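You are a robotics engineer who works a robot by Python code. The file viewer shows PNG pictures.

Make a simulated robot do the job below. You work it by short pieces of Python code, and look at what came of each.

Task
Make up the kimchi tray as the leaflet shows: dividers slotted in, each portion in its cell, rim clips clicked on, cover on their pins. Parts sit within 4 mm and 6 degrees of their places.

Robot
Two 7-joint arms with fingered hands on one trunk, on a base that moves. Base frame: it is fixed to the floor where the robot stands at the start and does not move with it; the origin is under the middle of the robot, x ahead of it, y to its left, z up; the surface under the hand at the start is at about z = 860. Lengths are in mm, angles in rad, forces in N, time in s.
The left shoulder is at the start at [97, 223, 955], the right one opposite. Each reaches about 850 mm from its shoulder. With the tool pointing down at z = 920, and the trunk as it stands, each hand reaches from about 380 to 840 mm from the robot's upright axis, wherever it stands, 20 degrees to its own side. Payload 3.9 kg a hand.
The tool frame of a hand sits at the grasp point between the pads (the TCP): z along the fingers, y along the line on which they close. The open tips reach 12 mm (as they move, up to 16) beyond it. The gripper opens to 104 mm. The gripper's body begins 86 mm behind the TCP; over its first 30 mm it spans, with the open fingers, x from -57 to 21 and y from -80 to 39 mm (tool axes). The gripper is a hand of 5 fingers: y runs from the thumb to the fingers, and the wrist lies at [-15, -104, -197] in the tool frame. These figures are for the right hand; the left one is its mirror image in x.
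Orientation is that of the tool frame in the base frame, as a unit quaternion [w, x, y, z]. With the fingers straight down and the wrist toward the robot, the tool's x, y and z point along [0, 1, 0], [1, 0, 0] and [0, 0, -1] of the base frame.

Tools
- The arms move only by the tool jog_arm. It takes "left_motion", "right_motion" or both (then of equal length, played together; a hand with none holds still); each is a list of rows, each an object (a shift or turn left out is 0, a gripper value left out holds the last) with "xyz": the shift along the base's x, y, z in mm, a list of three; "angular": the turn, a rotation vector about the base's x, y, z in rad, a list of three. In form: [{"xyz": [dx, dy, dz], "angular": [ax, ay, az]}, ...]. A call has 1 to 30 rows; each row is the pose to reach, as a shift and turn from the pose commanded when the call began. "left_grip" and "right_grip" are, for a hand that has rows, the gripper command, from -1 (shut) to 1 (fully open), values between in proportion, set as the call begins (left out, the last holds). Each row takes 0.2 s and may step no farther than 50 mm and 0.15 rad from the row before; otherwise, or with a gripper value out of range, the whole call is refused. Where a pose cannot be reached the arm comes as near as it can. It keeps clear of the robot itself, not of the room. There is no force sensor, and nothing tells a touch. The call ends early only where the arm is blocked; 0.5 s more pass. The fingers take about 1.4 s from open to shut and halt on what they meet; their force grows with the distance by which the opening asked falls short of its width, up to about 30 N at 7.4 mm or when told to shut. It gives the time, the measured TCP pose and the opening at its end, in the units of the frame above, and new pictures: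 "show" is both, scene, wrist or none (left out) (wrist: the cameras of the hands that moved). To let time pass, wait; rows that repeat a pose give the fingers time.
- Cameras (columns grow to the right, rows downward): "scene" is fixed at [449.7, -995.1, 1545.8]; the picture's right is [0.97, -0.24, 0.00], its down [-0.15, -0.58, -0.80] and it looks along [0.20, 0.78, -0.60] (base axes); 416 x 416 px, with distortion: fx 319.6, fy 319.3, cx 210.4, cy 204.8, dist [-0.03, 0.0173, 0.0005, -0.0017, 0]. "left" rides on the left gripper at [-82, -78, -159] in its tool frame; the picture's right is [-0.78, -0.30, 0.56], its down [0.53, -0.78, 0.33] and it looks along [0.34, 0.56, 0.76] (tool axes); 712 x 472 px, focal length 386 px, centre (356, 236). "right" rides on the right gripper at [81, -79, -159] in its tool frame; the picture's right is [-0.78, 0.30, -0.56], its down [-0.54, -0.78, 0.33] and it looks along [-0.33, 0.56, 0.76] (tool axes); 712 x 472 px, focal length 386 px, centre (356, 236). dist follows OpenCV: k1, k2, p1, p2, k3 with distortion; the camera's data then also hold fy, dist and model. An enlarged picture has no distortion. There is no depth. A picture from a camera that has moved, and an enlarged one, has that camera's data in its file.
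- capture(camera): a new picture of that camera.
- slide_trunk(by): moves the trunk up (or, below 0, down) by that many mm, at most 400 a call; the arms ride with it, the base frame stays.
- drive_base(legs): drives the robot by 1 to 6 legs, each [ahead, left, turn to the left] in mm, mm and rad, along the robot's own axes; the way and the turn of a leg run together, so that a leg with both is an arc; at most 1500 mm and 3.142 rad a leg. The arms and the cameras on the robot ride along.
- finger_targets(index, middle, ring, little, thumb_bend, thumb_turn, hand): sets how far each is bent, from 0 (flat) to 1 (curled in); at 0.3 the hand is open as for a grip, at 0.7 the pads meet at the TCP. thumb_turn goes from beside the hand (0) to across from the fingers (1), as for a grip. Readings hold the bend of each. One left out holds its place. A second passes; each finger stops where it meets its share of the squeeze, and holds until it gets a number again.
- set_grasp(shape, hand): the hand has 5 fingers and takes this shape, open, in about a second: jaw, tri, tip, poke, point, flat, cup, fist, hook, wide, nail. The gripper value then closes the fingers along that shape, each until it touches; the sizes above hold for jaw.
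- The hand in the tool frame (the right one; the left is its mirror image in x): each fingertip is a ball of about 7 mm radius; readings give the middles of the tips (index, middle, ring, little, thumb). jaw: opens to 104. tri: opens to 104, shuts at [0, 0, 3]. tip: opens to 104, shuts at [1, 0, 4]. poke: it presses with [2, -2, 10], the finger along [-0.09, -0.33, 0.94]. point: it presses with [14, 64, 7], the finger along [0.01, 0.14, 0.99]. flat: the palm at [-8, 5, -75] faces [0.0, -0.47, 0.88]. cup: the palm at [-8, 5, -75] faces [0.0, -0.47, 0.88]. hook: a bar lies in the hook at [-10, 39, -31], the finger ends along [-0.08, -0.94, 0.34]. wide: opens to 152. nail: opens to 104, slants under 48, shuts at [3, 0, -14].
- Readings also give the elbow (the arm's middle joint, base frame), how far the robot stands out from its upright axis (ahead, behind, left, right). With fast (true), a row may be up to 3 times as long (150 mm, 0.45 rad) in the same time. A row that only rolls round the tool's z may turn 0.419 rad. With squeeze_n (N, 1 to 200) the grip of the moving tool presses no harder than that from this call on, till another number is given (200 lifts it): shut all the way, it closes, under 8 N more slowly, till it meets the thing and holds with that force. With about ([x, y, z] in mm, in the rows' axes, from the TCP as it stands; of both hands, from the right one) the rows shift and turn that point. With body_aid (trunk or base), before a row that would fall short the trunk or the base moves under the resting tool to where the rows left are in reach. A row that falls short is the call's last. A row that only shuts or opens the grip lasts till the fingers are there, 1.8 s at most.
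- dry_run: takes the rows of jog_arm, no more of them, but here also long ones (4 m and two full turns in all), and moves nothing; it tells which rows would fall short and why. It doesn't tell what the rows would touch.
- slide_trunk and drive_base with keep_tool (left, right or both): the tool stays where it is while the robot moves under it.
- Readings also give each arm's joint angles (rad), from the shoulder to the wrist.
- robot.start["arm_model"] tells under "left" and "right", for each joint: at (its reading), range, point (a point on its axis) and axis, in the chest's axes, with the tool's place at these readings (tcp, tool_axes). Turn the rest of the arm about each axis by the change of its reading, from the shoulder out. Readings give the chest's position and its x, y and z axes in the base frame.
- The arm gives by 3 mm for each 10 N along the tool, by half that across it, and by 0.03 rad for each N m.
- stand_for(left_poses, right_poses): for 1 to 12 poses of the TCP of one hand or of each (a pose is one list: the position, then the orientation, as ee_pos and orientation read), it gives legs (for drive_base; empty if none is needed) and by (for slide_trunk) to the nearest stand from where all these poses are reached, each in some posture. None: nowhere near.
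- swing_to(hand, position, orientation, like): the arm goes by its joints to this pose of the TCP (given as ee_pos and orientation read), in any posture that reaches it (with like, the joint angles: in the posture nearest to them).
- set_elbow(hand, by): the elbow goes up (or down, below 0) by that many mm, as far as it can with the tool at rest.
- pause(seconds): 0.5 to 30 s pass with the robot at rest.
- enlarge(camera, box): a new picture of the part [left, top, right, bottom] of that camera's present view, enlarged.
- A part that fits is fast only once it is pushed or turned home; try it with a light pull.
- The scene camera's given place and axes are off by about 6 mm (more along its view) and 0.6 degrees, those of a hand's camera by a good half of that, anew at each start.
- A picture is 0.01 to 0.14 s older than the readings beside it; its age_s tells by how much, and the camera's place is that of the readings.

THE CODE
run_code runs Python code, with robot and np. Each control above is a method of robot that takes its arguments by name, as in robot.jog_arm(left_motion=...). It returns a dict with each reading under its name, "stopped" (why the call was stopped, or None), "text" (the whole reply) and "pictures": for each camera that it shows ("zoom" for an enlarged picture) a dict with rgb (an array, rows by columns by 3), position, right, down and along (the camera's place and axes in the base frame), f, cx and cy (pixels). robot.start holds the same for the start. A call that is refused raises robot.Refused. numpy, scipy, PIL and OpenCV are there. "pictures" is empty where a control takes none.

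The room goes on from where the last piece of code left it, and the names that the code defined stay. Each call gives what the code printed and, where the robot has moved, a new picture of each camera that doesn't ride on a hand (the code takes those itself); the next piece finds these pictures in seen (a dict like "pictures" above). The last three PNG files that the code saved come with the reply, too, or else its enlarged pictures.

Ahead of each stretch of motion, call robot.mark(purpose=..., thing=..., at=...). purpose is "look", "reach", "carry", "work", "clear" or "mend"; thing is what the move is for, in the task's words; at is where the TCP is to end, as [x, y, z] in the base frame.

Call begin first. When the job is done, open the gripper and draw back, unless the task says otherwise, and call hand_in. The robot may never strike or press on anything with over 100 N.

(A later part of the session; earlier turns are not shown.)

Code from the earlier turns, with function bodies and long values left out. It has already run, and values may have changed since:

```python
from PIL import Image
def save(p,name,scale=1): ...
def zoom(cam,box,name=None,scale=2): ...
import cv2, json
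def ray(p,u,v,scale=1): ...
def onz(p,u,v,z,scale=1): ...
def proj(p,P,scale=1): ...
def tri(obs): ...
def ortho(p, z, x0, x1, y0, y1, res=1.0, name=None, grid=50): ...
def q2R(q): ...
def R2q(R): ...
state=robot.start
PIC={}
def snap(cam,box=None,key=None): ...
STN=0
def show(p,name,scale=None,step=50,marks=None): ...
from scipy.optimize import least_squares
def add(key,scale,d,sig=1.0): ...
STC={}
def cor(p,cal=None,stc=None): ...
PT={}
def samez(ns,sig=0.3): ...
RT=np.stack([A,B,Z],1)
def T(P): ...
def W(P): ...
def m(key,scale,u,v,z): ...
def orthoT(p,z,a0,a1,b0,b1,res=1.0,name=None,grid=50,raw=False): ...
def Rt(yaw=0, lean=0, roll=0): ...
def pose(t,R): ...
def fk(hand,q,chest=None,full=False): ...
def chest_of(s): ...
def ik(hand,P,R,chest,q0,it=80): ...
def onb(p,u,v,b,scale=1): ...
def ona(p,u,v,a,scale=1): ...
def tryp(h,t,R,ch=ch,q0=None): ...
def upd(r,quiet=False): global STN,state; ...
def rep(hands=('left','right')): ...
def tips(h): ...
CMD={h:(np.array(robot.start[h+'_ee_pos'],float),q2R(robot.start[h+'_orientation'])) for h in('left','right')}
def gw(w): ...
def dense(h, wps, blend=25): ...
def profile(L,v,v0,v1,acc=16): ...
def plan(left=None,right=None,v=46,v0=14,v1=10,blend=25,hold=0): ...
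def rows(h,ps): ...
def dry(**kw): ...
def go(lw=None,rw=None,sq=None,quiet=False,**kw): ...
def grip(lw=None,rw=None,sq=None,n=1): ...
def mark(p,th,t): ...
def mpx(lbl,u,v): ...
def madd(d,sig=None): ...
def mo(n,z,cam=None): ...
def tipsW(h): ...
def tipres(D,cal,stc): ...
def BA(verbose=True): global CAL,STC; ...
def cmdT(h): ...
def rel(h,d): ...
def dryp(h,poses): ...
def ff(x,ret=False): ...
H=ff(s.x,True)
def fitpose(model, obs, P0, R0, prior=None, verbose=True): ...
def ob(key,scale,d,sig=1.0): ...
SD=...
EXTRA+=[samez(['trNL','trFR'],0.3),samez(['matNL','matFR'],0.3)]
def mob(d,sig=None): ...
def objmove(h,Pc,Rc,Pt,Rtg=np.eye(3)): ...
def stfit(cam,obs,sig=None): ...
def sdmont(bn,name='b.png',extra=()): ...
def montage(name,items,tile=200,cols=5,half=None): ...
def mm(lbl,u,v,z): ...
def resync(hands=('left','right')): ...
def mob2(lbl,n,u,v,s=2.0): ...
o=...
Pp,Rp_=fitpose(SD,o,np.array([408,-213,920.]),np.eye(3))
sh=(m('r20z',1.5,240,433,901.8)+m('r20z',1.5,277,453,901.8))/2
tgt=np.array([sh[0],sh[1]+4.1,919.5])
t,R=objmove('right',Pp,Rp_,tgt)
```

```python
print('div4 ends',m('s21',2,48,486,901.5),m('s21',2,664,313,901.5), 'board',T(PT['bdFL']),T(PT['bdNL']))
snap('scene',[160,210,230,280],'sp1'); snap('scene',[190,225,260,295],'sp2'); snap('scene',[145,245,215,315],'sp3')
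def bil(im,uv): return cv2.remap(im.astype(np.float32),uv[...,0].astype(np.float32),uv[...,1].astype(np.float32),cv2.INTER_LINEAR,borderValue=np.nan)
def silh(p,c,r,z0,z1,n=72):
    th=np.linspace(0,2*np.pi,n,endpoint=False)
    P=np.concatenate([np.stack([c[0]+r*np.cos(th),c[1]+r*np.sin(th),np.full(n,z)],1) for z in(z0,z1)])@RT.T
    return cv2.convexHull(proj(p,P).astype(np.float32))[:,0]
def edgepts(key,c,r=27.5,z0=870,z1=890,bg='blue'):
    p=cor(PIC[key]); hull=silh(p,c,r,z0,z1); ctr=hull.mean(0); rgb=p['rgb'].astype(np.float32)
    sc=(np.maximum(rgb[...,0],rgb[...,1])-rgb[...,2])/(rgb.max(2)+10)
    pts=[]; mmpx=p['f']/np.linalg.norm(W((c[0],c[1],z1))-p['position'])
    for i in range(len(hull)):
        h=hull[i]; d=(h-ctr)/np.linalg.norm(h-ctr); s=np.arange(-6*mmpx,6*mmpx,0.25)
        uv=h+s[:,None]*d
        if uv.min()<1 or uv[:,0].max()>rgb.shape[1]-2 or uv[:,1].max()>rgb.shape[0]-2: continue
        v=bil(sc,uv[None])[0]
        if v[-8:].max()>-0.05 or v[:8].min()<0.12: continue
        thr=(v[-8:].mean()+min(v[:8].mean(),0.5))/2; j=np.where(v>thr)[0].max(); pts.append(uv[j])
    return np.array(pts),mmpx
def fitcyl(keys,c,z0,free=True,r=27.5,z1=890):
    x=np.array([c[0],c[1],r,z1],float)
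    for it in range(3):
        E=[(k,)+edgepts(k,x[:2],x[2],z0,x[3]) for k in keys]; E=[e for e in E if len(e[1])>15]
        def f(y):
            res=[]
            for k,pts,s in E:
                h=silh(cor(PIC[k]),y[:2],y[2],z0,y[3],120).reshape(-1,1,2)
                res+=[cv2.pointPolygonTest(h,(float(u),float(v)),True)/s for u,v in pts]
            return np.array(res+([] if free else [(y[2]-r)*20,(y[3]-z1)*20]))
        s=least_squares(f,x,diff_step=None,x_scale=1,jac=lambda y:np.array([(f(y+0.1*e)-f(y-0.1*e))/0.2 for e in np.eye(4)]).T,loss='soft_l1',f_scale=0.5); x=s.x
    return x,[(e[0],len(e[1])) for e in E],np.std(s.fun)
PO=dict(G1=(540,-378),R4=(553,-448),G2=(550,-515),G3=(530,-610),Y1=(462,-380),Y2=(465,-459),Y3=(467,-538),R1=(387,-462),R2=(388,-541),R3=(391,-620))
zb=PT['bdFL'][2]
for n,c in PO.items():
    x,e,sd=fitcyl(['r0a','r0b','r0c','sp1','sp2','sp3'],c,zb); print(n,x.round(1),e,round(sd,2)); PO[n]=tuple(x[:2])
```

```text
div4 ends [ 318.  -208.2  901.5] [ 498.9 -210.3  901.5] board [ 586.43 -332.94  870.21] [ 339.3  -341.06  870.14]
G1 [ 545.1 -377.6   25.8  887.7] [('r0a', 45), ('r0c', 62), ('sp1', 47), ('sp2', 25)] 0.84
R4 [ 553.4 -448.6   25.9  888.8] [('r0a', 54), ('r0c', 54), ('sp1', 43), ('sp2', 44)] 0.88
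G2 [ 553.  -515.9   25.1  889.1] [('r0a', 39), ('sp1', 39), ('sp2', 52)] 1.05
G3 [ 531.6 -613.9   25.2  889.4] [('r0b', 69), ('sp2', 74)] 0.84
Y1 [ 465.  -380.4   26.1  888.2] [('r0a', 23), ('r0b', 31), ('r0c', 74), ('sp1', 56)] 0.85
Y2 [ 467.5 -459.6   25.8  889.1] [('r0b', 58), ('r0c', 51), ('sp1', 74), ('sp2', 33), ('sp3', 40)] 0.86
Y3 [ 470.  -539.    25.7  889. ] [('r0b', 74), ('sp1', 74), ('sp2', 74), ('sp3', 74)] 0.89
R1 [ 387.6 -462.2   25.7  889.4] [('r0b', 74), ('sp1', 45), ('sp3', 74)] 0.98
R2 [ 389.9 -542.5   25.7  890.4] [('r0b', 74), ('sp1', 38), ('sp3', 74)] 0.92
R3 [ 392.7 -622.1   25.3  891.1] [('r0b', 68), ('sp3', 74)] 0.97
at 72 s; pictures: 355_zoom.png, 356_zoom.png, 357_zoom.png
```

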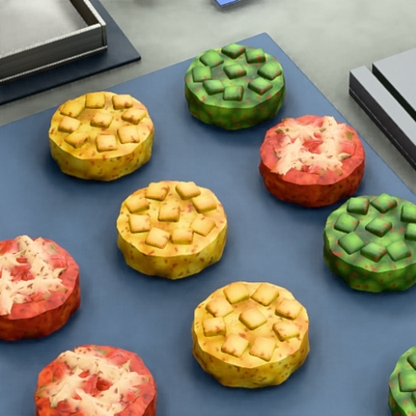

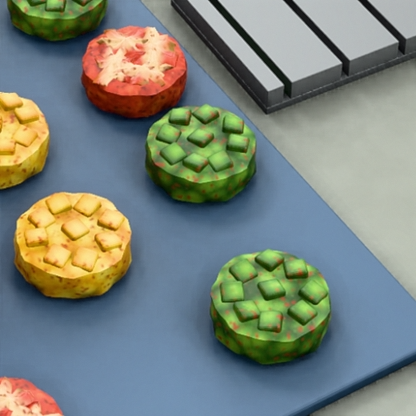

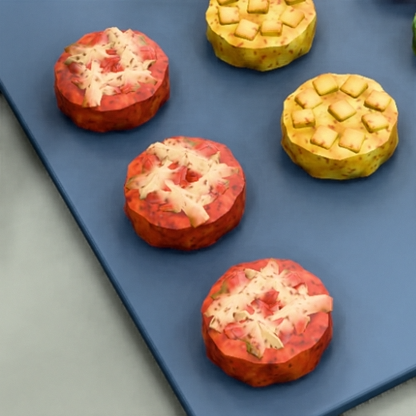

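```python
def leafcrop(x,y,k=4,hw=32):
    M=np.array([[k,0,(hw-x)*k],[0,-k,(hw+y)*k],[0,0,1]])@H@np.array([[1.5,0,.25],[0,1.5,.25],[0,0,1]])
    return cv2.warpPerspective(PIC['leaf']['rgb'],M,(2*hw*k,2*hw*k),flags=cv2.INTER_CUBIC)
def top(key,n,z=891,k=4,hw=32):
    a,b=PO[n]; return orthoT(PIC[key],z,a-hw,a+hw,b-hw,b+hw,k,None,0)
row1=[leafcrop(-179.2,46.9),top('r0b','R1'),top('r0b','R2'),top('r0a','R4')]
row2=[leafcrop(-90,46.7),top('r0c','Y1'),top('r0b','Y2'),top('r0b','Y3')]
row3=[leafcrop(-179.4,-46.9),top('r0c','G1'),top('r0a','G2'),top('r0b','G3')]
Image.fromarray(np.vstack([np.hstack(r_) for r_ in(row1,row2,row3)])).save('a.png')
```

```text
at 72 s; pictures: a.png
```

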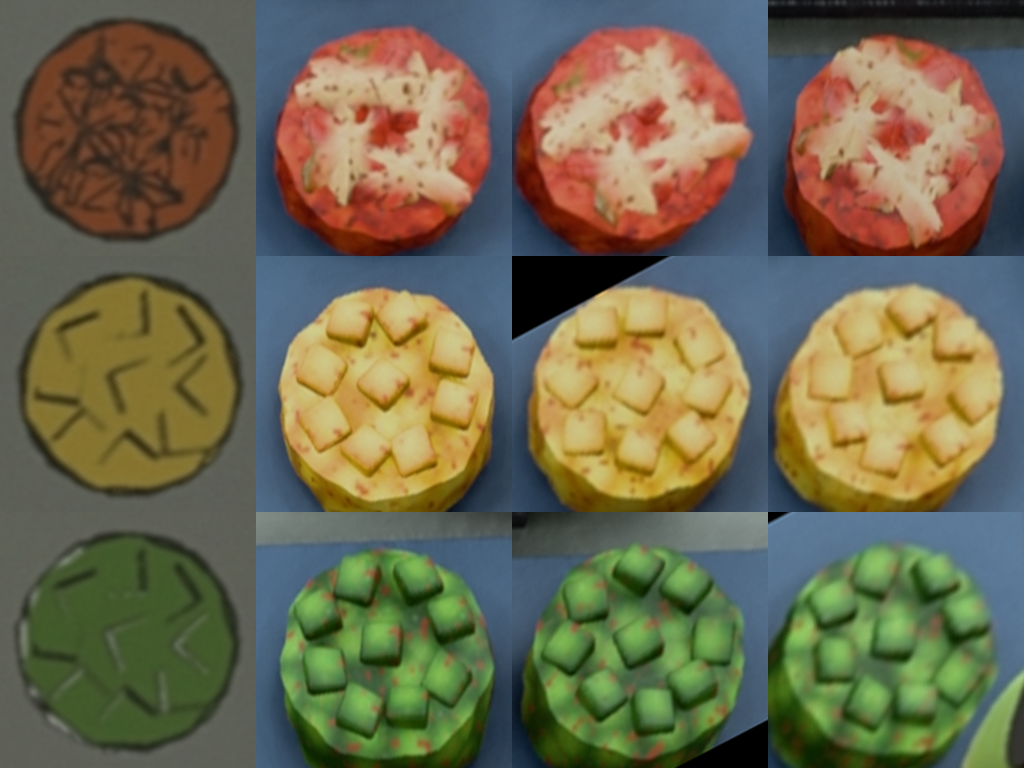

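```python
mark('clear','short divider 4',(435,-211,950))
grip(rw=19)
mark('reach','red portion 1',PO['R1']+(888,))
go(right=[(rel('right',(0,0,58)),None,22),((395,-440,950),Rt(45))],v0=12,v1=14)
r=upd(robot.set_grasp(shape='tip',hand='right')); print(r['right_fingertips'],r['right_bend'])
show(snap('right',None,'r22'),'a.png'); show(snap('scene',[85,140,205,260],'s22'),'b.png')
```

```text
right T [ 433.3 -211.1  893.9] yaw 85.76 z-axis [ -25.   69. -997.] w 18.6 q [ 2.04  1.21 -1.34  1.96  2.24 -1.35 -0.66]
right T [ 393.4 -436.8  952.7] yaw 45.21 z-axis [    0.     4. -1000.] w 18.6 q [ 2.19  1.64 -1.2   1.79  2.06 -1.67 -0.45]
left T [ 434.   493.2 1013.1] yaw 34.62 z-axis [   -5.    -4. -1000.] w 20.1 q [ 2.57  1.42 -1.44  1.82  1.32 -1.95  0.81]
right T [ 393.6 -436.7  952.8] yaw 45.21 z-axis [    0.     4. -1000.] w 90.6 q [ 2.19  1.64 -1.2   1.79  2.06 -1.67 -0.45]
[[0.6, 58.4, 1.2], [-9.1, -4.5, -44.5], [-24.7, -6.9, -53.8], [-36.3, -8.8, -61.6], [0.6, -58.8, 1.7]] [0.32, 0.91, 0.95, 0.96, 0.35, 0.98]
at 78 s; pictures: scene, a.png, b.png
```

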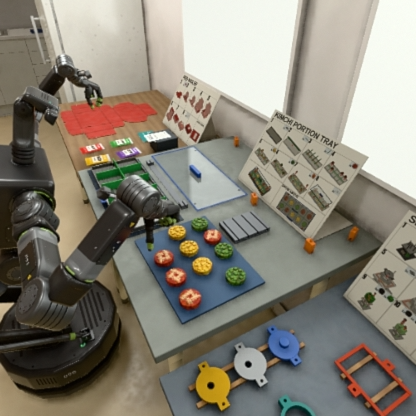

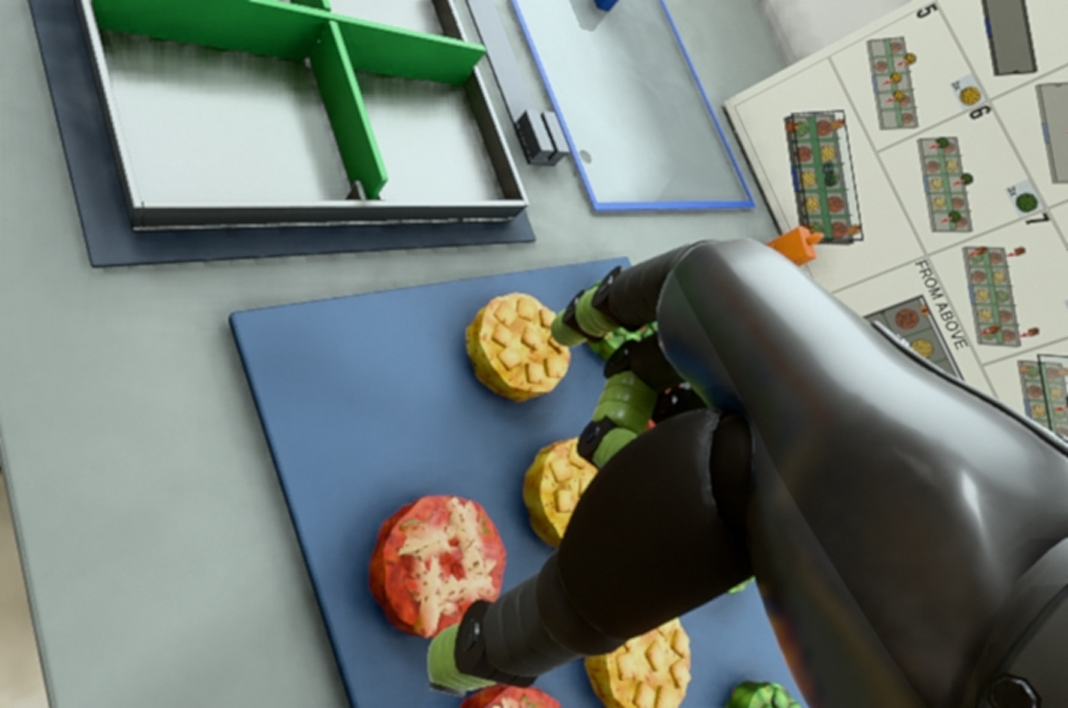

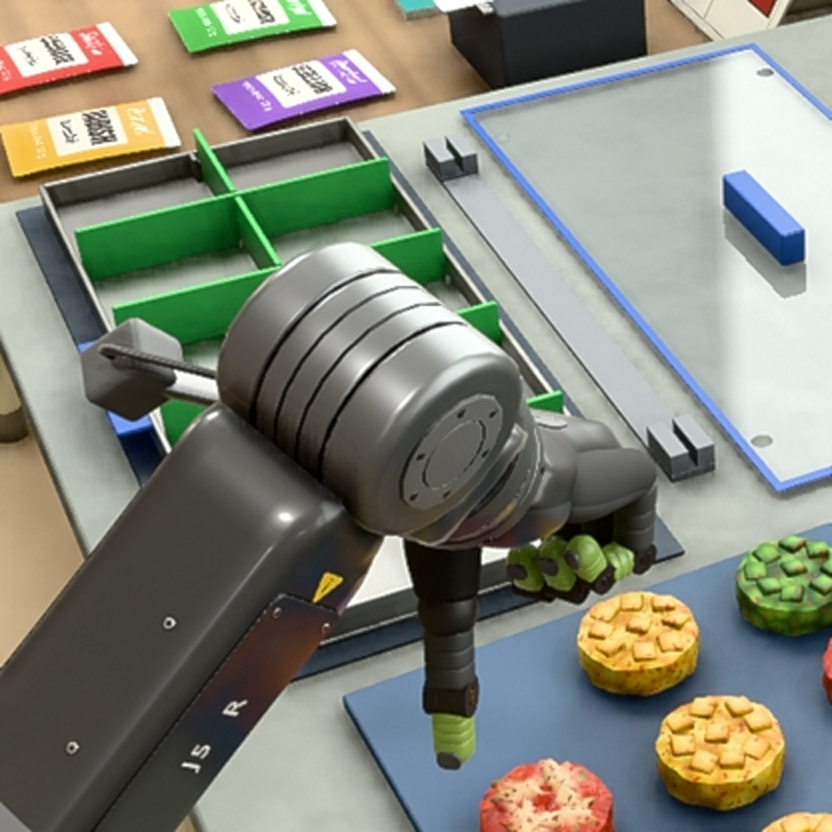

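```python
PT['trNR']=W((314.6,-301.5,885.7)); PT['matNR']=W((299.5,-314,865.6))
montage('a.png',[('right',n,PT[n]) for n in('trFR','trNR','matFR','matNR','bdNL','cvNR','cvFR','pinA','gR2')]+[('right','d4FT',W((498.3,-214.2,901.5))),('right','x1',W((408.3,-214.2,901.5))),('right','ldRT2',W((408.3,-298.5,901.5))),('scene','d4FT',W((498.3,-214.2,901.5))),('scene','matNR',PT['matNR']),('scene','bdNL',PT['bdNL'])])
snap('right',[230,310,390,440],'r22a'); snap('right',[290,180,400,280],'r22b')
```

```text
at 82 s; pictures: a.png
```

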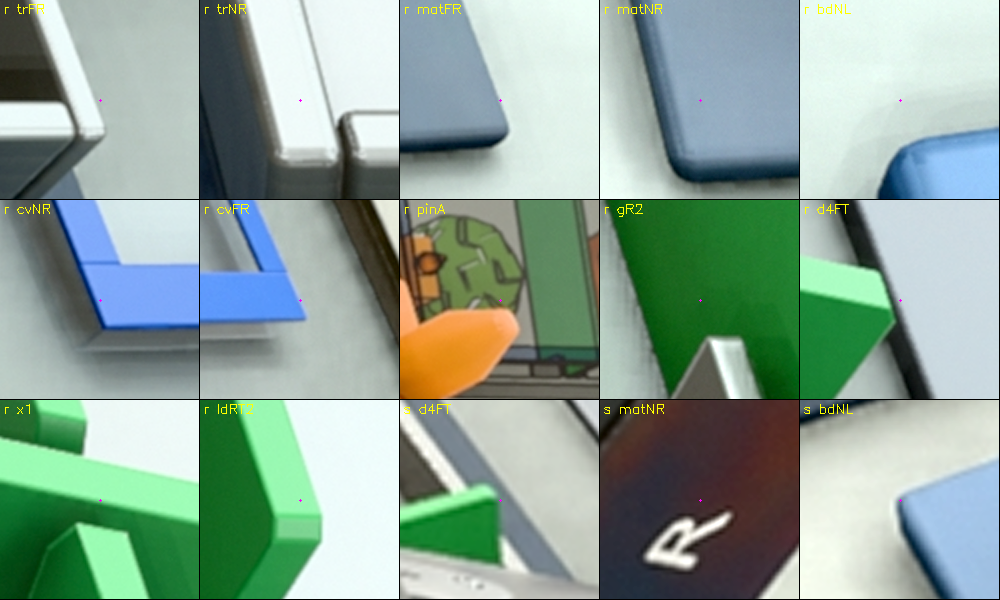

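```python
madd({'r trFR':(103,133),'r trNR':(272,157),'r matFR':(508,135),'r matNR':(678,166),'r bdNL':(903,152),'r cvNR':(106,326),'r cvFR':(305,320),'r pinA':(507,321),'r gR2':(708,339),'s bdNL':(897,496)})
add('s0a',2,dict(matNR=(238,697)))
EXTRA+=[samez(['trNL','trFR','trNR'],0.3)]
BA(False); print(STC[('right',STN)])
for n in('gR1','gR2','trFR','trNR','trNL','ldLT2','bdNL','bdFL','cvNR','cvFR'): print(n,T(PT[n]).round(1),end='; ')
print(); zl=901.6
print('d4FT',mm('r d4FT',886,290,zl),'cross: shoulders',mm('r x1',78,523,zl),mm('r x1',127,530,zl),'d4 top edges',mm('r x1',100,463,zl),mm('r x1',100,497,zl),'ldRT',mm('r ldRT2',297,516,zl))
zb=PT['bdFL'][2]
for n,c in PO.items():
    x,e,sd=fitcyl(['r0a','r0b','r0c','sp1','sp2','sp3','r22a','r22b'],c,zb,False,25.8,zb+19); print(n,x.round(1),round(sd,2)); PO[n]=tuple(x[:2])
print(fitcyl(['r22a'],PO['R1'],zb,False,25.8,zb+19),fitcyl(['r22b'],PO['Y1'],zb,False,25.8,zb+19))
```

```text
cost 46.9 {'scene': array([ 0.2,  5.2, -4.1, -2.2, 14.7, -5. ]), 'left': array([-1.4, -0.8,  7. ,  3.2,  1.9, -0.7]), 'right': array([ 0. ,  0.2,  2.2, -3.2,  1.9, -3.6])}
[-0.14 -0.46  0.21  1.59 -0.56  1.62]
gR1 [ 414.7 -289.8  883.5]; gR2 [ 402.9 -289.8  883.9]; trFR [ 503.5 -302.4  883.9]; trNR [ 314.2 -302.5  884. ]; trNL [315.  148.8 883.9]; ldLT2 [408.7 143.2 900.8]; bdNL [ 339.8 -342.2  868.8]; bdFL [ 587.7 -333.6  868.8]; cvNR [ 578.5 -295.9  865.7]; cvFR [ 789.9 -295.5  865.9]; 
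d4FT [ 497.6 -212.8  901.6] cross: shoulders [ 406.9 -215.6  901.6] [ 409.9 -215.4  901.6] d4 top edges [ 409.6 -210.7  901.6] [ 408.9 -213.3  901.6] ldRT [ 408.2 -298.8  901.6]
G1 [ 546.  -378.5   25.7  887.7] 0.87
R4 [ 554.5 -449.7   25.8  887.7] 0.81
G2 [ 554.4 -517.4   25.6  887.7] 1.01
G3 [ 532.9 -615.5   25.5  887.7] 0.89
Y1 [ 465.7 -381.6   25.8  887.8] 0.79
Y2 [ 468.5 -461.    25.8  887.7] 0.75
Y3 [ 471.  -540.8   25.8  887.7] 0.8
R1 [ 388.3 -463.7   25.8  887.8] 0.84
R2 [ 391.  -543.8   25.9  887.8] 0.83
R3 [ 394.  -623.8   25.8  887.8] 0.91
(array([ 388.03, -464.11,   25.81,  887.76]), [('r22a', 58)], np.float64(0.6253634972119744)) (array([ 465.83, -381.85,   25.8 ,  887.75]), [('r22b', 67)], np.float64(0.6864797822939999))
at 82 s; pictures: none, as the robot has not moved
```

```python
A0,B0=408.7,-77.2
def cell(row,col): return np.array([A0+(46.8 if row=='far' else -46.8),B0+(3-col)*89.5])
ZG=884.5
def measT(h='right'): return T(state[h+'_ee_pos'])
def midtip(h='right'):
    t=tips(h); return (t[0]+t[4])/2
def close_at(tgt,w=0,sq=8,h='right'):
    e=np.array(tgt,float)-measT(h); e=np.clip(e,-4,4)
    if np.abs(e).max()<0.8: e*=0
    row=dict(xyz=[float(x) for x in W(e)])
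    r=upd(robot.jog_arm(**{h+'_motion':[row]*3,h+'_grip':gw(w),'squeeze_n':sq}),True); CMD[h]=(CMD[h][0]+W(e),CMD[h][1])
    print('corr',e.round(1)); rep([h]); return r
c=np.array(PO['R1'])
go(right=[((c[0]+1.5,c[1]-2.5,915),Rt(45),15),((c[0]+1.5,c[1]-2.5,ZG-2.7),None)],rw=70,v=25,v0=12,v1=6)
print(tips('right')[[0,4]],state['right_fingertips'])
close_at((c[0],c[1],ZG))
print(tips('right')[[0,4]],state['right_fingertips'],state['right_bend'])
show(snap('right',[200,170,500,420],'r23'),'a.png'); show(snap('scene',[135,215,205,285],'s23'),'b.png')
```

```text
right T [ 388.6 -463.7  883.7] yaw 45.21 z-axis [    0.     4. -1000.] w 69.8 q [ 2.11  1.78 -1.33  1.83  2.06 -1.52 -0.63]
[[ 418.24 -434.04  879.74]
 [ 358.21 -493.66  880.66]] [[-0.1, 41.9, 4.1], [-9.4, -2.6, -46.3], [-24.7, -6.9, -53.8], [-36.3, -8.8, -61.6], [0.5, -42.7, 2.9]]
corr [-0. -0.  0.]
right T [ 388.7 -463.6  884. ] yaw 45.21 z-axis [    0.     4. -1000.] w 0.0 q [ 2.11  1.78 -1.33  1.83  2.06 -1.52 -0.63]
[[ 389.23 -459.65  880.02]
 [ 384.17 -468.44  881.98]] [[2.4, 3.2, 4.0], [-9.0, -3.5, -51.1], [-25.2, -6.9, -60.0], [-35.9, -6.8, -66.4], [-0.2, -6.6, 2.0]] [0.7, 0.96, 0.98, 0.99, 0.7, 1.0]
at 89 s; pictures: scene, a.png, b.png
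```

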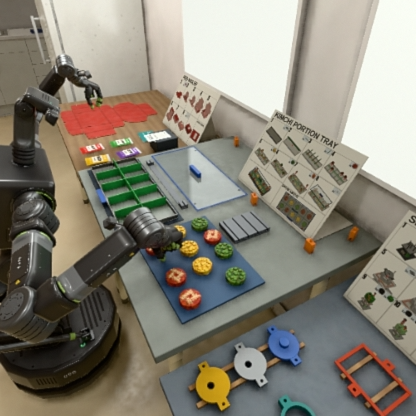

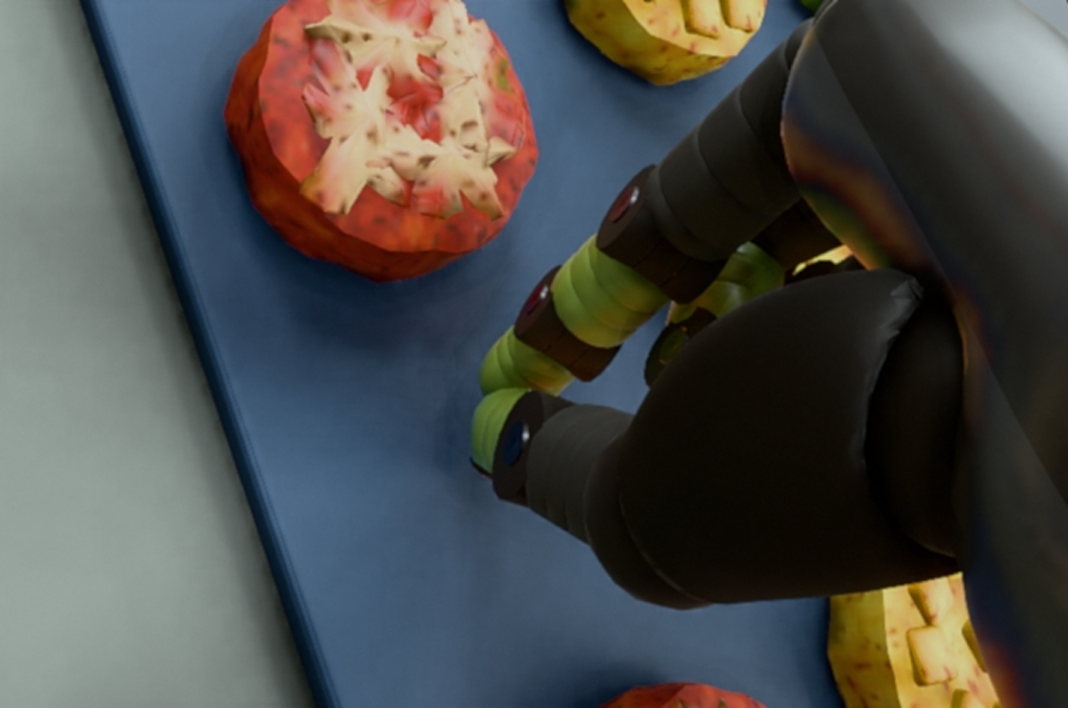

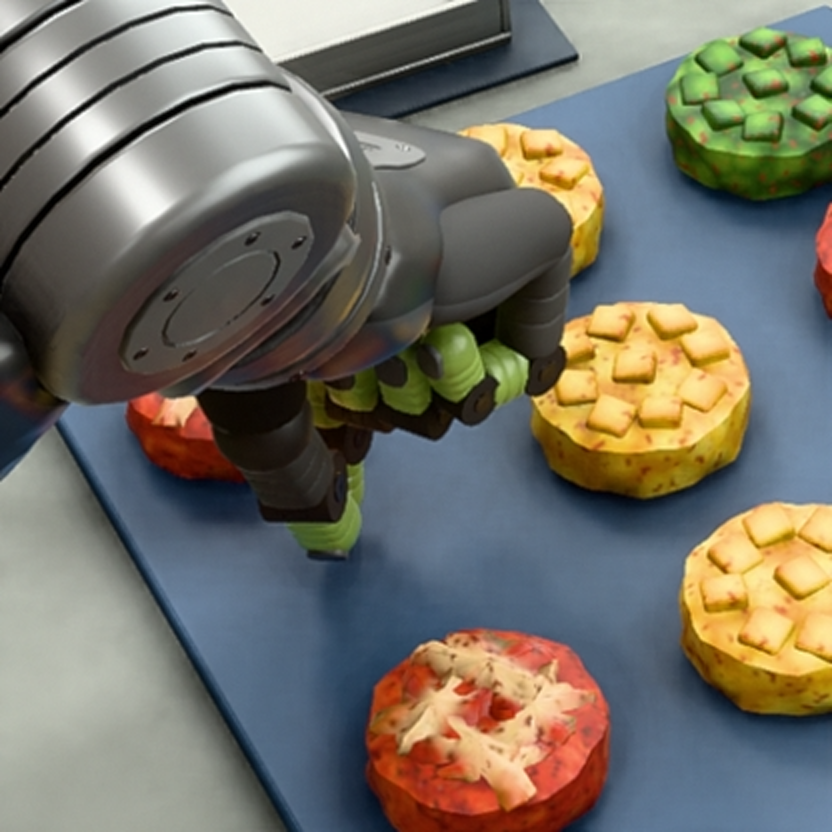

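```python
snap('right',[230,130,390,290],'r23a')
c0=m('r23',1.5,405,105,887.8)[:2]; print(c0)
x,e,sd=fitcyl(['r23a'],c0,zb,False,25.8,zb+19); print(x,e,sd); PO['R1']=tuple(x[:2])
c=np.array(PO['R1'])
mark('mend','red portion 1',(c[0],c[1],ZG))
go(right=[(rel('right',(0,0,30)),None,15),((c[0]+1,c[1]-2.5,925),Rt(45))],v=25,v0=12,v1=10)
r=upd(robot.set_grasp(shape='tri',hand='right'),True)
show(snap('right',None,'r24'),'a.png')
```

```text
[ 380.1 -411.6]
[ 381.21 -411.72   25.8   887.75] [('r23a', 74)] 0.629805340755833
right T [ 379.4 -410.3  929.6] yaw 45.21 z-axis [    1.     2. -1000.] w 0.0 q [ 2.14  1.71 -1.2   1.94  2.08 -1.58 -0.4 ]
at 92 s; pictures: scene, a.png
```

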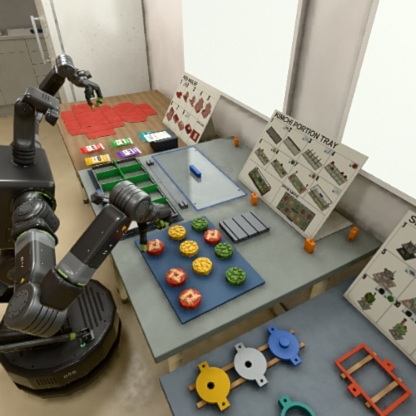

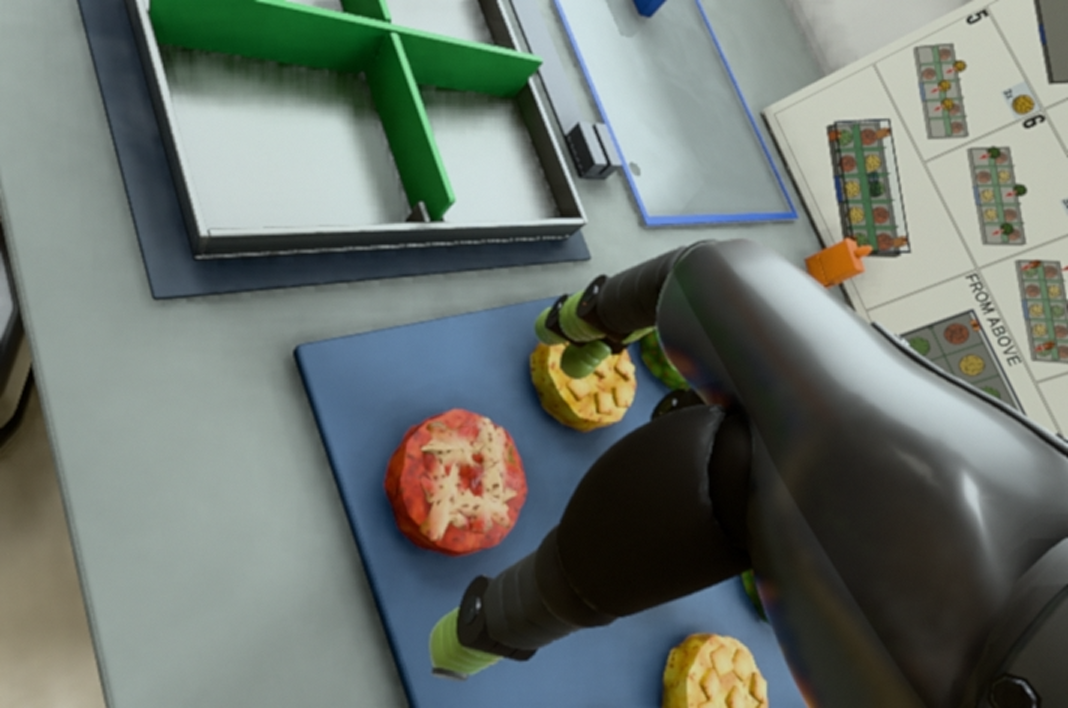

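```python
ZG=885
go(right=[((c[0]+1.8,c[1]-1.5,ZG-3.5),None)],rw=68,v=18,v0=8,v1=6)
print(tips('right')[[0,1,4]],state['right_fingertips'])
close_at((c[0],c[1],ZG),45,7)
print(tips('right')[[0,1,4]],state['right_fingertips'],state['right_bend'])
show(snap('right',[230,170,480,420],'r25'),'a.png'); show(snap('scene',[125,205,195,275],'s25'),'b.png')
```

```text
right T [ 382.6 -410.8  884.2] yaw 45.21 z-axis [    0.     4. -1000.] w 70.9 q [ 2.17  1.78 -1.38  2.01  2.04 -1.45 -0.47]
[[ 405.76 -376.38  880.06]
 [ 417.9  -388.01  880.71]
 [ 350.49 -442.27  880.05]] [[7.8, 40.7, 4.3], [-9.0, 41.0, 3.6], [-25.1, -7.4, -55.0], [-36.5, -7.4, -60.8], [0.6, -45.0, 4.0]]
corr [-1.4 -0.9  0.8]
right T [ 381.8 -412.2  884.8] yaw 45.10 z-axis [    0.     4. -1000.] w 48.6 q [ 2.17  1.78 -1.38  2.    2.04 -1.46 -0.47]
[[ 396.93 -383.9   880.73]
 [ 410.67 -396.61  880.78]
 [ 359.89 -434.81  881.49]] [[9.3, 30.7, 4.2], [-9.4, 31.4, 4.1], [-24.8, -7.1, -58.2], [-35.7, -8.4, -63.4], [-0.4, -31.5, 3.2]] [0.52, 0.51, 0.97, 0.98, 0.51, 1.0]
at 94 s; pictures: scene, a.png, b.png
```

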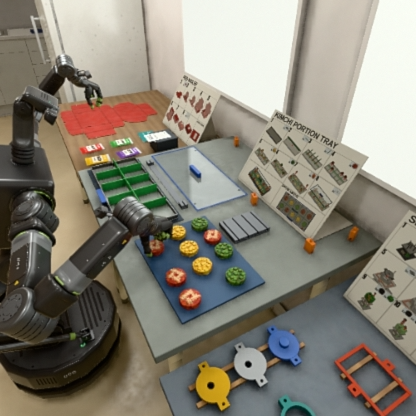

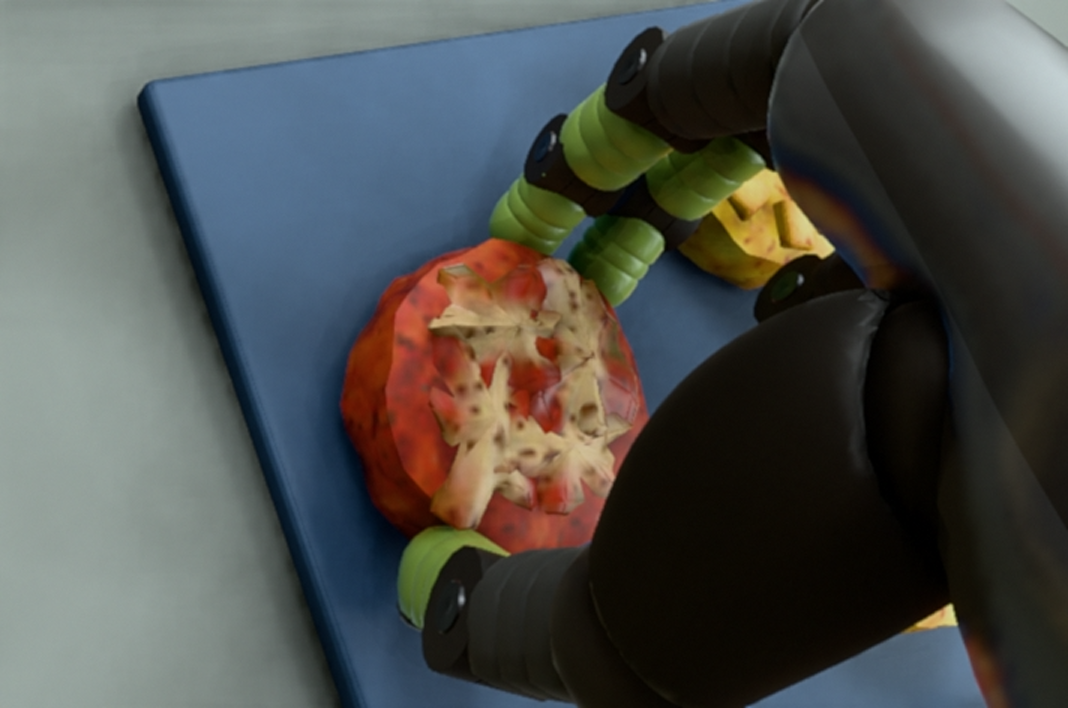

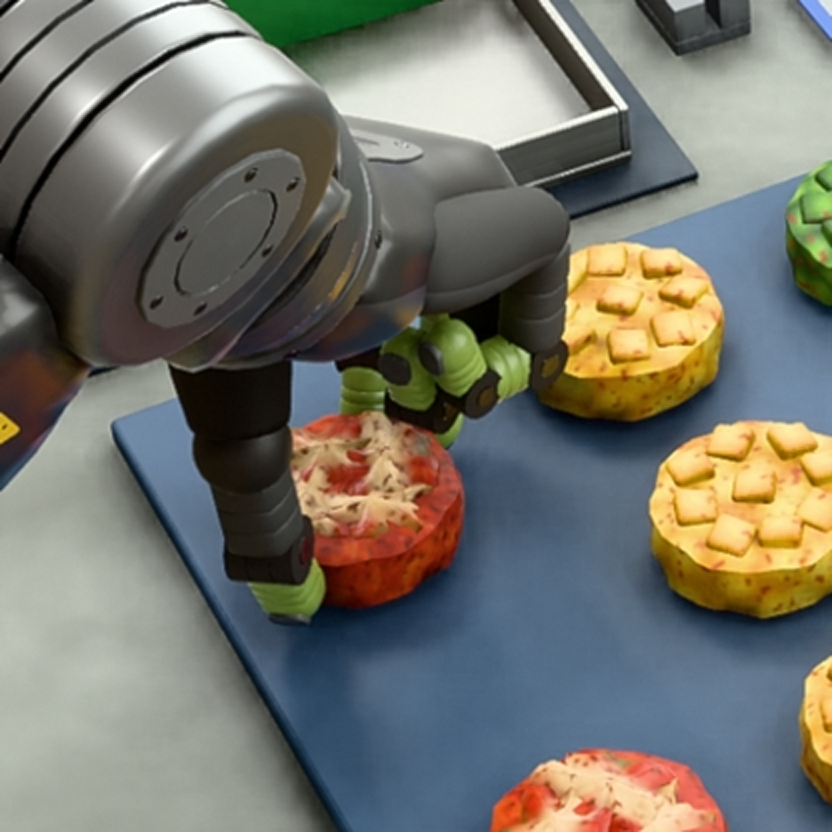

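```python
def toolray(key,u,v,sc,h='right'):
    o,d=ray(cor(PIC[key]),u,v,sc); R=q2R(state[h+'_orientation']); return R.T@(o-np.array(state[h+'_ee_pos'])),R.T@d
def onx(key,u,v,x,sc=1.5):
    o,d=toolray(key,u,v,sc); return (o+d*(x-o[0])/d[0]).round(1)
for x in(16,17.3,18.5): print('DIP',onx('r25',545,153,x),'PIP',onx('r25',634,65,x+0.5),'ring outline',onx('r25',562,114,x),onx('r25',527,180,x))
for x in(8,9.3,10.5): print('IP',onx('r25',452,606,x),'outline',onx('r25',468,546,x),onx('r25',432,668,x))
print('thumb by scene',onx('s25',303,555,-9.5,2),onx('s25',226,560,9,2))
o,d=toolray('r25',452,606,1.5); print(o,d)
```

```text
DIP [ 16.   34.8 -10.2] PIP [ 16.5  43.5 -32.7] ring outline [ 16.   43.8 -10.9] [16.  29.8 -7. ]
DIP [ 17.3  32.4 -13.1] PIP [ 17.8  41.  -35.3] ring outline [ 17.3  41.3 -13.9] [ 17.3  27.6 -10.1]
DIP [ 18.5  30.3 -15.9] PIP [ 19.   38.6 -37.6] ring outline [ 18.5  39.  -16.6] [ 18.5  25.6 -12.9]
IP [  8.  -44.5 -18.2] outline [  8.  -35.9 -16.8] [  8.  -52.8 -18.6]
IP [  9.3 -45.1 -20.7] outline [  9.3 -36.6 -19.4] [  9.3 -53.3 -21.1]
IP [ 10.5 -45.7 -23. ] outline [ 10.5 -37.4 -21.7] [ 10.5 -53.7 -23.4]
thumb by scene [ -9.5 -46.4 -25.6] [  9.  -49.7 -21.6]
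[  80.09  -79.11 -156.67] [-0.45  0.22  0.87]
at 94 s; pictures: none, as the robot has not moved
```

```python
def pairsolve(hk,huv,hs,sk,suv,ss,tcp,R,xc):
    out=[]
    for w in(14,15,16,17,18,19,20):
        r_=[]
        for key,uv,sc,x in((hk,huv,hs,xc+w),(sk,suv,ss,xc-w)):
            o,d=ray(cor(PIC[key]),*uv,sc); o=R.T@(o-tcp); d=R.T@d; r_.append((o+d*(x-o[0])/d[0])[1:].round(1))
        print(w,r_)
print('opening 37 DIP'); pairsolve('rtips3',(765,25),2,'s1',(562,312),2,W((423.5,-314.2,1022.6)),Rt(-4.23),0.6)
print('opening 37 PIP'); pairsolve('r1',(582,297),1.5,'s1',(586,252),2,W((423.5,-314.2,1022.6)),Rt(-4.23),0.6)
for x in (-9.3,):
    o,d=ray(cor(PIC['s1']),386,319,2); R=Rt(-4.23); o=R.T@(o-W((423.5,-314.2,1022.6))); d=R.T@d; print('thumb IP',o+d*(x-o[0])/d[0])
im=PIC['s1']['rgb'][70:200,140:320]; Image.fromarray(cv2.resize(im,None,fx=5,fy=5,interpolation=cv2.INTER_CUBIC)).save('a.png')
```

```text
opening 37 DIP
14 [array([36.4, -5.4]), array([38.3, -5.9])]
15 [array([34.7, -7.7]), array([38.1, -6.5])]
16 [array([ 33., -10.]), array([37.8, -7.2])]
17 [array([ 31.2, -12.3]), array([37.5, -7.9])]
18 [array([ 29.5, -14.7]), array([37.2, -8.5])]
19 [array([ 27.8, -17. ]), array([37. , -9.2])]
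20 [array([ 26.1, -19.3]), array([36.7, -9.9])]
opening 37 PIP
14 [array([ 45.9, -28.9]), array([ 50.8, -32.7])]
15 [array([ 44.1, -30.9]), array([ 50.6, -33.3])]
16 [array([ 42.2, -32.8]), array([ 50.3, -33.9])]
17 [array([ 40.4, -34.8]), array([ 50. , -34.6])]
18 [array([ 38.5, -36.7]), array([ 49.7, -35.2])]
19 [array([ 36.6, -38.7]), array([ 49.4, -35.8])]
20 [array([ 34.8, -40.6]), array([ 49.1, -36.5])]
thumb IP [ -9.3  -35.07 -18.97]
at 94 s; pictures: a.png
```

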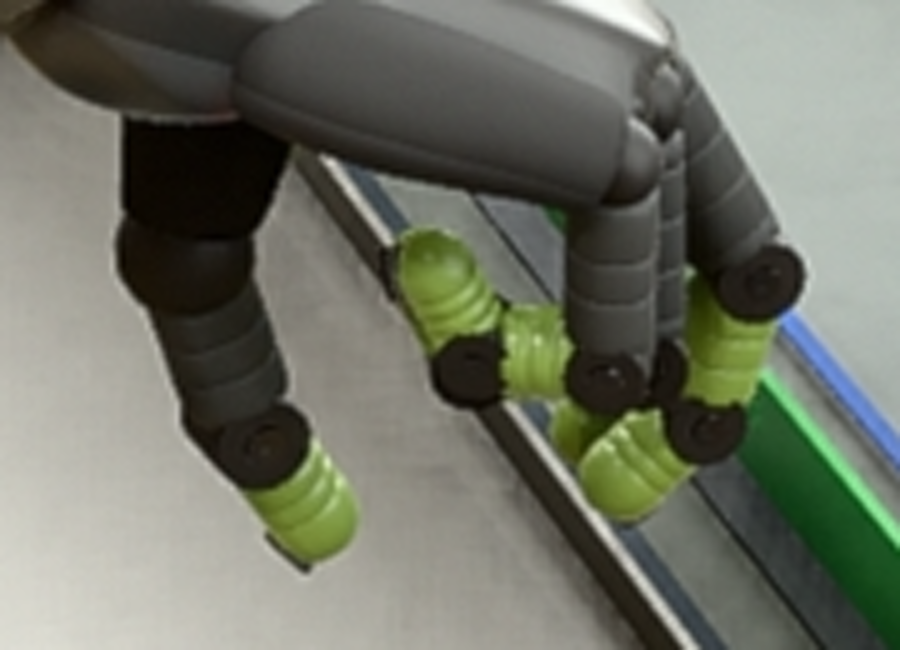

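```python
ZF,ZR,ZD=868.7,884.0,900.2
def handpts(w):
    d=(w-48.6)/2; S=[]
    def seg(p,q,r0,r1,n=7):
        for t in np.linspace(0,1,n): S.append(list(np.array(p)*(1-t)+np.array(q)*t)+[r0*(1-t)+r1*t])
    for sx in(1,-1):
        seg((9.3*sx,31.2+d,4.1),(8.5*sx,42.5+.8*d,-8.8),7.3,8.2); seg((8.5*sx,42.5+.8*d,-8.8),(8*sx,52+.45*d,-36),8.2,8.5)
    seg((0,-31.6-d,3.2),(0,-44-.7*d,-20.5),7.8,9.5); seg((0,-44-.7*d,-20.5),(0,-48-.3*d,-52),9.5,10)
    return np.array(S)
def boxd(P,lo,hi): return np.linalg.norm(np.maximum(np.maximum(np.array(lo)-P,P-np.array(hi)),0),axis=1)
DIVS=[(55.5,-0.6),(-33.8,-1.8),(-123.5,1.75),(-213,-0.7)]
def clear(tcp,R,w):
    S=handpts(w); P=S[:,:3]@(RT.T@R).T+tcp; r=S[:,3]
    ds=min((boxd(P-np.outer((P[:,0]-408.4)*np.radians(y),[0,1,0]),(318,b-1.6,ZF),(499,b+1.6,ZD))-r).min() for b,y in DIVS)
    dl=(boxd(P,(406.7,-299,ZF),(409.9,144,ZD))-r).min()
    dw=min((boxd(P,lo,hi)-r).min() for lo,hi in(((314.5,-302,ZF),(317.5,148,ZR)),((500,-302,ZF),(503,148,ZR)),((314,-302.3,ZF),(503,-299.3,ZR)),((314,145.5,ZF),(503,148.5,ZR))))
    return ds,dl,dw
def placepose(c,yaw,lean,hc,gz):
    # portion centre hc above its resting height; gz: TCP above portion centre
    R=Rt(yaw,lean); Rl=RT.T@R
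    return np.array([c[0],c[1],ZF+9.5+hc])-Rl[:,2]*gz,R
def best(c,gz,yaws=range(-60,151,3),leans=range(-15,16,3),w=56):
    out=[]
    for y in yaws:
        for l in leans:
            h0=26*abs(np.sin(np.radians(l)))
            for hc in np.arange(h0,22,1):
                t,R=placepose(c,y,l,hc,gz); ds,dl,dw=clear(t,R,w)
                if ds>1.2 and dl>0.3 and dw>0.3: out.append((round(hc,1),y,l,round(ds,1),round(dl,1),round(dw,1))); break
    return sorted(out,key=lambda o:o[0]+0.05*abs(o[2]))
for row,col in(('far',1),('far',3),('far',5),('near',1),('near',2),('near',5)):
    o=best(cell(row,col),9.0); print(row,col,o[:3],'| level',[q for q in o if q[2]==0][:2],'| yaw<75',[q for q in o if 0<q[1]<75][:2])
```

```text
far 1 [(np.float64(0.0), -39, 0, np.float64(1.3), np.float64(2.2), np.float64(1.7)), (np.float64(0.0), -36, 0, np.float64(3.0), np.float64(0.9), np.float64(1.0)), (np.float64(0.0), 36, 0, np.float64(9.5), np.float64(0.9), np.float64(1.0))] | level [(np.float64(0.0), -39, 0, np.float64(1.3), np.float64(2.2), np.float64(1.7)), (np.float64(0.0), -36, 0, np.float64(3.0), np.float64(0.9), np.float64(1.0))] | yaw<75 [(np.float64(0.0), 36, 0, np.float64(9.5), np.float64(0.9), np.float64(1.0)), (np.float64(0.0), 39, 0, np.float64(7.7), np.float64(2.2), np.float64(1.7))]
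far 3 [(np.float64(2.0), -33, 0, np.float64(1.7), np.float64(0.6), np.float64(1.5)), (np.float64(3.4), -36, 3, np.float64(1.2), np.float64(0.3), np.float64(4.3)), (np.float64(3.4), -30, -3, np.float64(2.7), np.float64(1.9), np.float64(0.3))] | level [(np.float64(2.0), -33, 0, np.float64(1.7), np.float64(0.6), np.float64(1.5)), (np.float64(4.0), -30, 0, np.float64(3.9), np.float64(0.3), np.float64(2.3))] | yaw<75 [(np.float64(4.4), 27, -3, np.float64(1.8), np.float64(1.6), np.float64(0.5)), (np.float64(5.4), 24, -3, np.float64(4.0), np.float64(1.0), np.float64(1.0))]
far 5 [(np.float64(0.0), -45, 0, np.float64(1.2), np.float64(5.2), np.float64(2.3)), (np.float64(0.0), -42, 0, np.float64(2.8), np.float64(3.7), np.float64(2.6)), (np.float64(0.0), -39, 0, np.float64(4.6), np.float64(2.2), np.float64(1.7))] | level [(np.float64(0.0), -45, 0, np.float64(1.2), np.float64(5.2), np.float64(2.3)), (np.float64(0.0), -42, 0, np.float64(2.8), np.float64(3.7), np.float64(2.6))] | yaw<75 [(np.float64(4.0), 30, 0, np.float64(2.3), np.float64(0.3), np.float64(2.3)), (np.float64(4.4), 27, -3, np.float64(3.3), np.float64(1.6), np.float64(0.5))]
near 1 [(np.float64(0.0), 132, 0, np.float64(2.6), np.float64(6.1), np.float64(1.9)), (np.float64(0.0), 135, 0, np.float64(4.2), np.float64(4.4), np.float64(2.8)), (np.float64(0.0), 138, 0, np.float64(5.9), np.float64(2.9), np.float64(2.5))] | level [(np.float64(0.0), 132, 0, np.float64(2.6), np.float64(6.1), np.float64(1.9)), (np.float64(0.0), 135, 0, np.float64(4.2), np.float64(4.4), np.float64(2.8))] | yaw<75 [(np.float64(2.0), 51, 0, np.float64(1.5), np.float64(0.8), np.float64(2.2)), (np.float64(3.4), 48, 3, np.float64(1.5), np.float64(0.7), np.float64(5.0))]
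near 2 [(np.float64(3.0), 147, 0, np.float64(2.2), np.float64(0.3), np.float64(2.1)), (np.float64(4.1), -39, 9, np.float64(1.8), np.float64(0.8), np.float64(5.6)), (np.float64(4.4), 147, -3, np.float64(1.3), np.float64(2.7), np.float64(1.4))] | level [(np.float64(3.0), 147, 0, np.float64(2.2), np.float64(0.3), np.float64(2.1)), (np.float64(6.0), 150, 0, np.float64(4.3), np.float64(0.6), np.float64(3.4))] | yaw<75 [(np.float64(5.1), 36, 9, np.float64(3.5), np.float64(0.5), np.float64(4.9)), (np.float64(5.1), 39, 9, np.float64(1.6), np.float64(1.3), np.float64(6.0))]
near 5 [(np.float64(3.0), 147, 0, np.float64(2.3), np.float64(0.3), np.float64(2.1)), (np.float64(3.4), -54, -3, np.float64(1.3), np.float64(1.6), np.float64(0.3)), (np.float64(3.4), 147, -3, np.float64(1.3), np.float64(2.2), np.float64(0.8))] | level [(np.float64(3.0), 147, 0, np.float64(2.3), np.float64(0.3), np.float64(2.1)), (np.float64(5.0), -51, 0, np.float64(1.4), np.float64(1.4), np.float64(3.4))] | yaw<75 [(np.float64(4.1), 39, 9, np.float64(2.4), np.float64(0.8), np.float64(5.6)), (np.float64(4.1), 42, 9, np.float64(1.2), np.float64(1.7), np.float64(6.8))]
at 94 s; pictures: none, as the robot has not moved
```

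```python
def inhand_gz(): return measT()[2]-(zb+9.5)
GZ=inhand_gz(); print(GZ)
ERR=np.array([-1.2,1.2,2.6])
tg=cell('far',1); t,R=placepose(tg,39,0,3.5,GZ); print(t,clear(t,R,56))
mark('carry','red portion 1',t)
tt=t-ERR
go(right=[(rel('right',(0,0,55)),None,25),((tt[0],tt[1],938),R,22),((tt[0],tt[1],tt[2]+16),None)],v0=10,v1=7)
print(measT()-t,state['right_fingertips'])
show(snap('right',None,'r26'),'a.png'); show(snap('scene',[95,140,165,210],'s26'),'b.png')
```

```text
6.542327797623443
[455.5  101.8  888.24] (np.float64(8.096997506401129), np.float64(2.569878864378822), np.float64(2.3662583869554368))
right T [455.  103.9 904.1] yaw 39.01 z-axis [   -1.    -2. -1000.] w 47.9 q [ 2.3   0.24 -1.5   1.88  1.45 -1.26  1.07]
[-0.45  2.14 15.86] [[9.1, 28.7, 4.3], [-9.0, 30.3, 4.8], [-24.9, -3.8, -65.6], [-36.6, -4.8, -69.4], [0.9, -31.6, 3.0]]
at 99 s; pictures: scene, a.png, b.png
```

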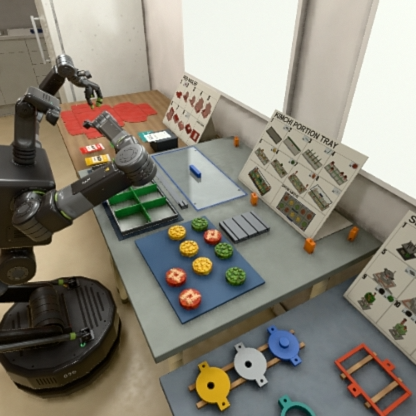

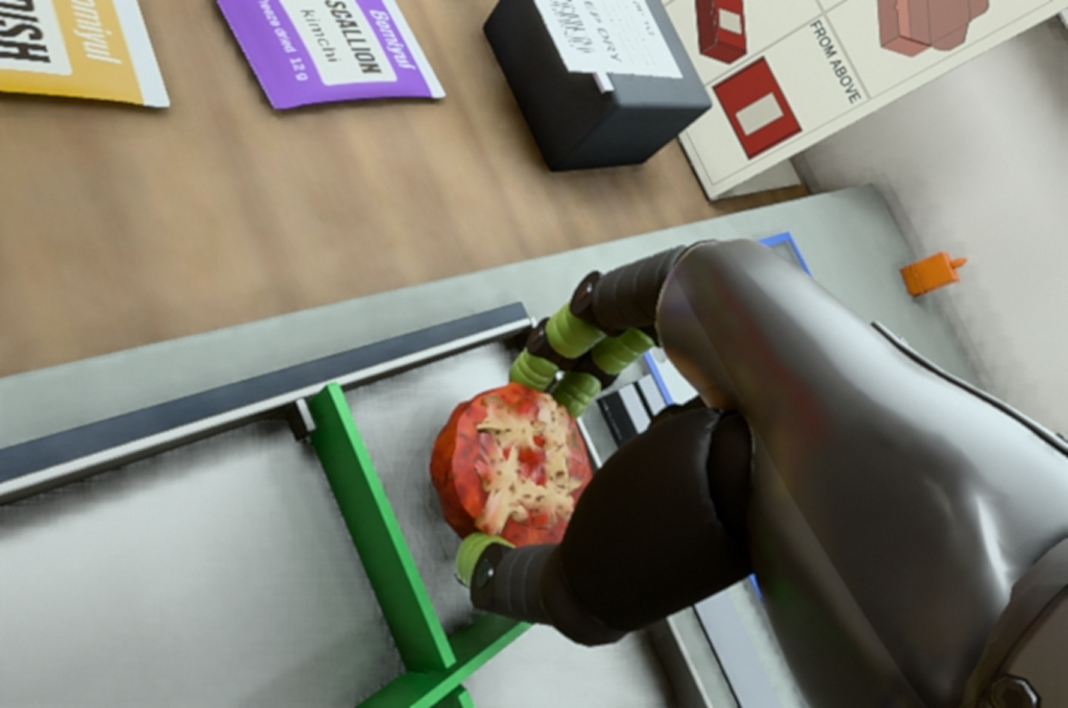

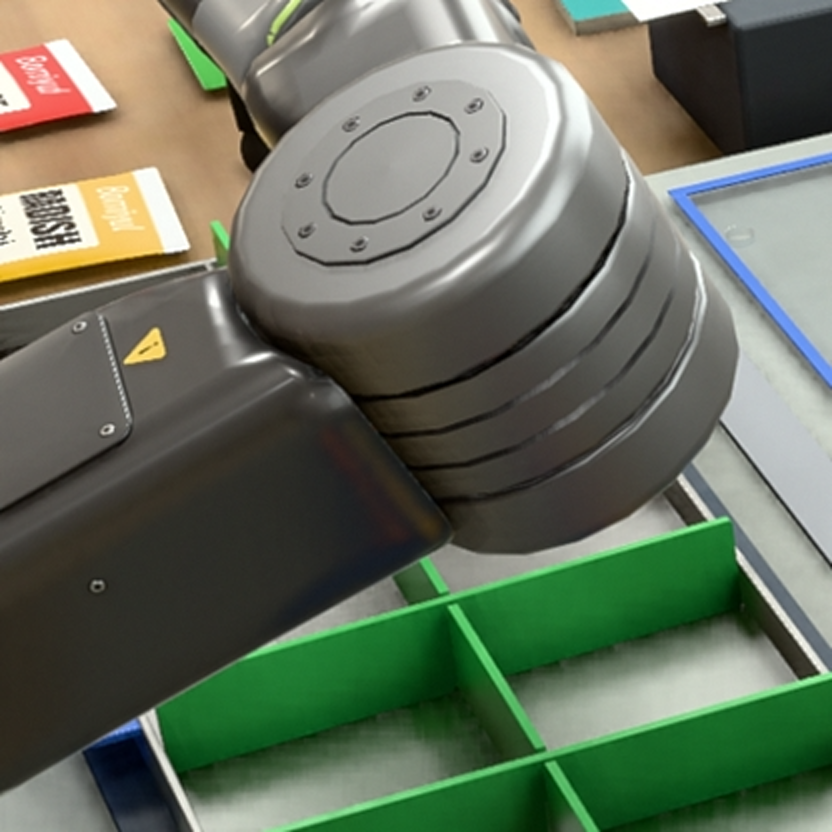

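```python
def overlay(p,name=None,scale=1.5,circles=(),extra=()):
    c=cor(p); im=cv2.resize(p['rgb'],None,fx=scale,fy=scale,interpolation=cv2.INTER_CUBIC)
    def poly(P,col):
        P=np.array(P,float); Q=np.concatenate([np.linspace(P[i],P[i+1],max(2,int(np.linalg.norm(P[i+1]-P[i])/2))) for i in range(len(P)-1)])@RT.T
        ok=(Q-c['position'])@c['along']>20
        for u,v in proj(c,Q[ok],scale):
            if 0<=u<im.shape[1] and 0<=v<im.shape[0]: cv2.circle(im,(int(round(u)),int(round(v))),1,col,-1)
    poly([(314.4,-302.4,ZR),(503.4,-302.4,ZR),(503.4,148.4,ZR),(314.6,148.4,ZR),(314.4,-302.4,ZR)],(255,0,255))
    poly([(408.4,-298.8,ZD),(408.5,143.2,ZD)],(255,0,255))
    for b,y in DIVS: poly([(318.4,b-90*np.radians(y),ZD),(498.4,b+90*np.radians(y),ZD)],(255,0,255))
    for (a,b,z) in circles:
        th=np.linspace(0,2*np.pi,40); poly(np.stack([a+25.3*np.cos(th),b+25.3*np.sin(th),np.full(40,z)],1),(0,255,255))
    for e in extra: poly(e,(0,255,255))
    if name: Image.fromarray(im).save(name)
    return im
mt=measT(); p=snap('right',[170,190,470,472],'r26z')
overlay(p,'a.png',2,[(mt[0],mt[1],mt[2]-GZ+9.5)]);
```

```text
at 99 s; pictures: a.png
```

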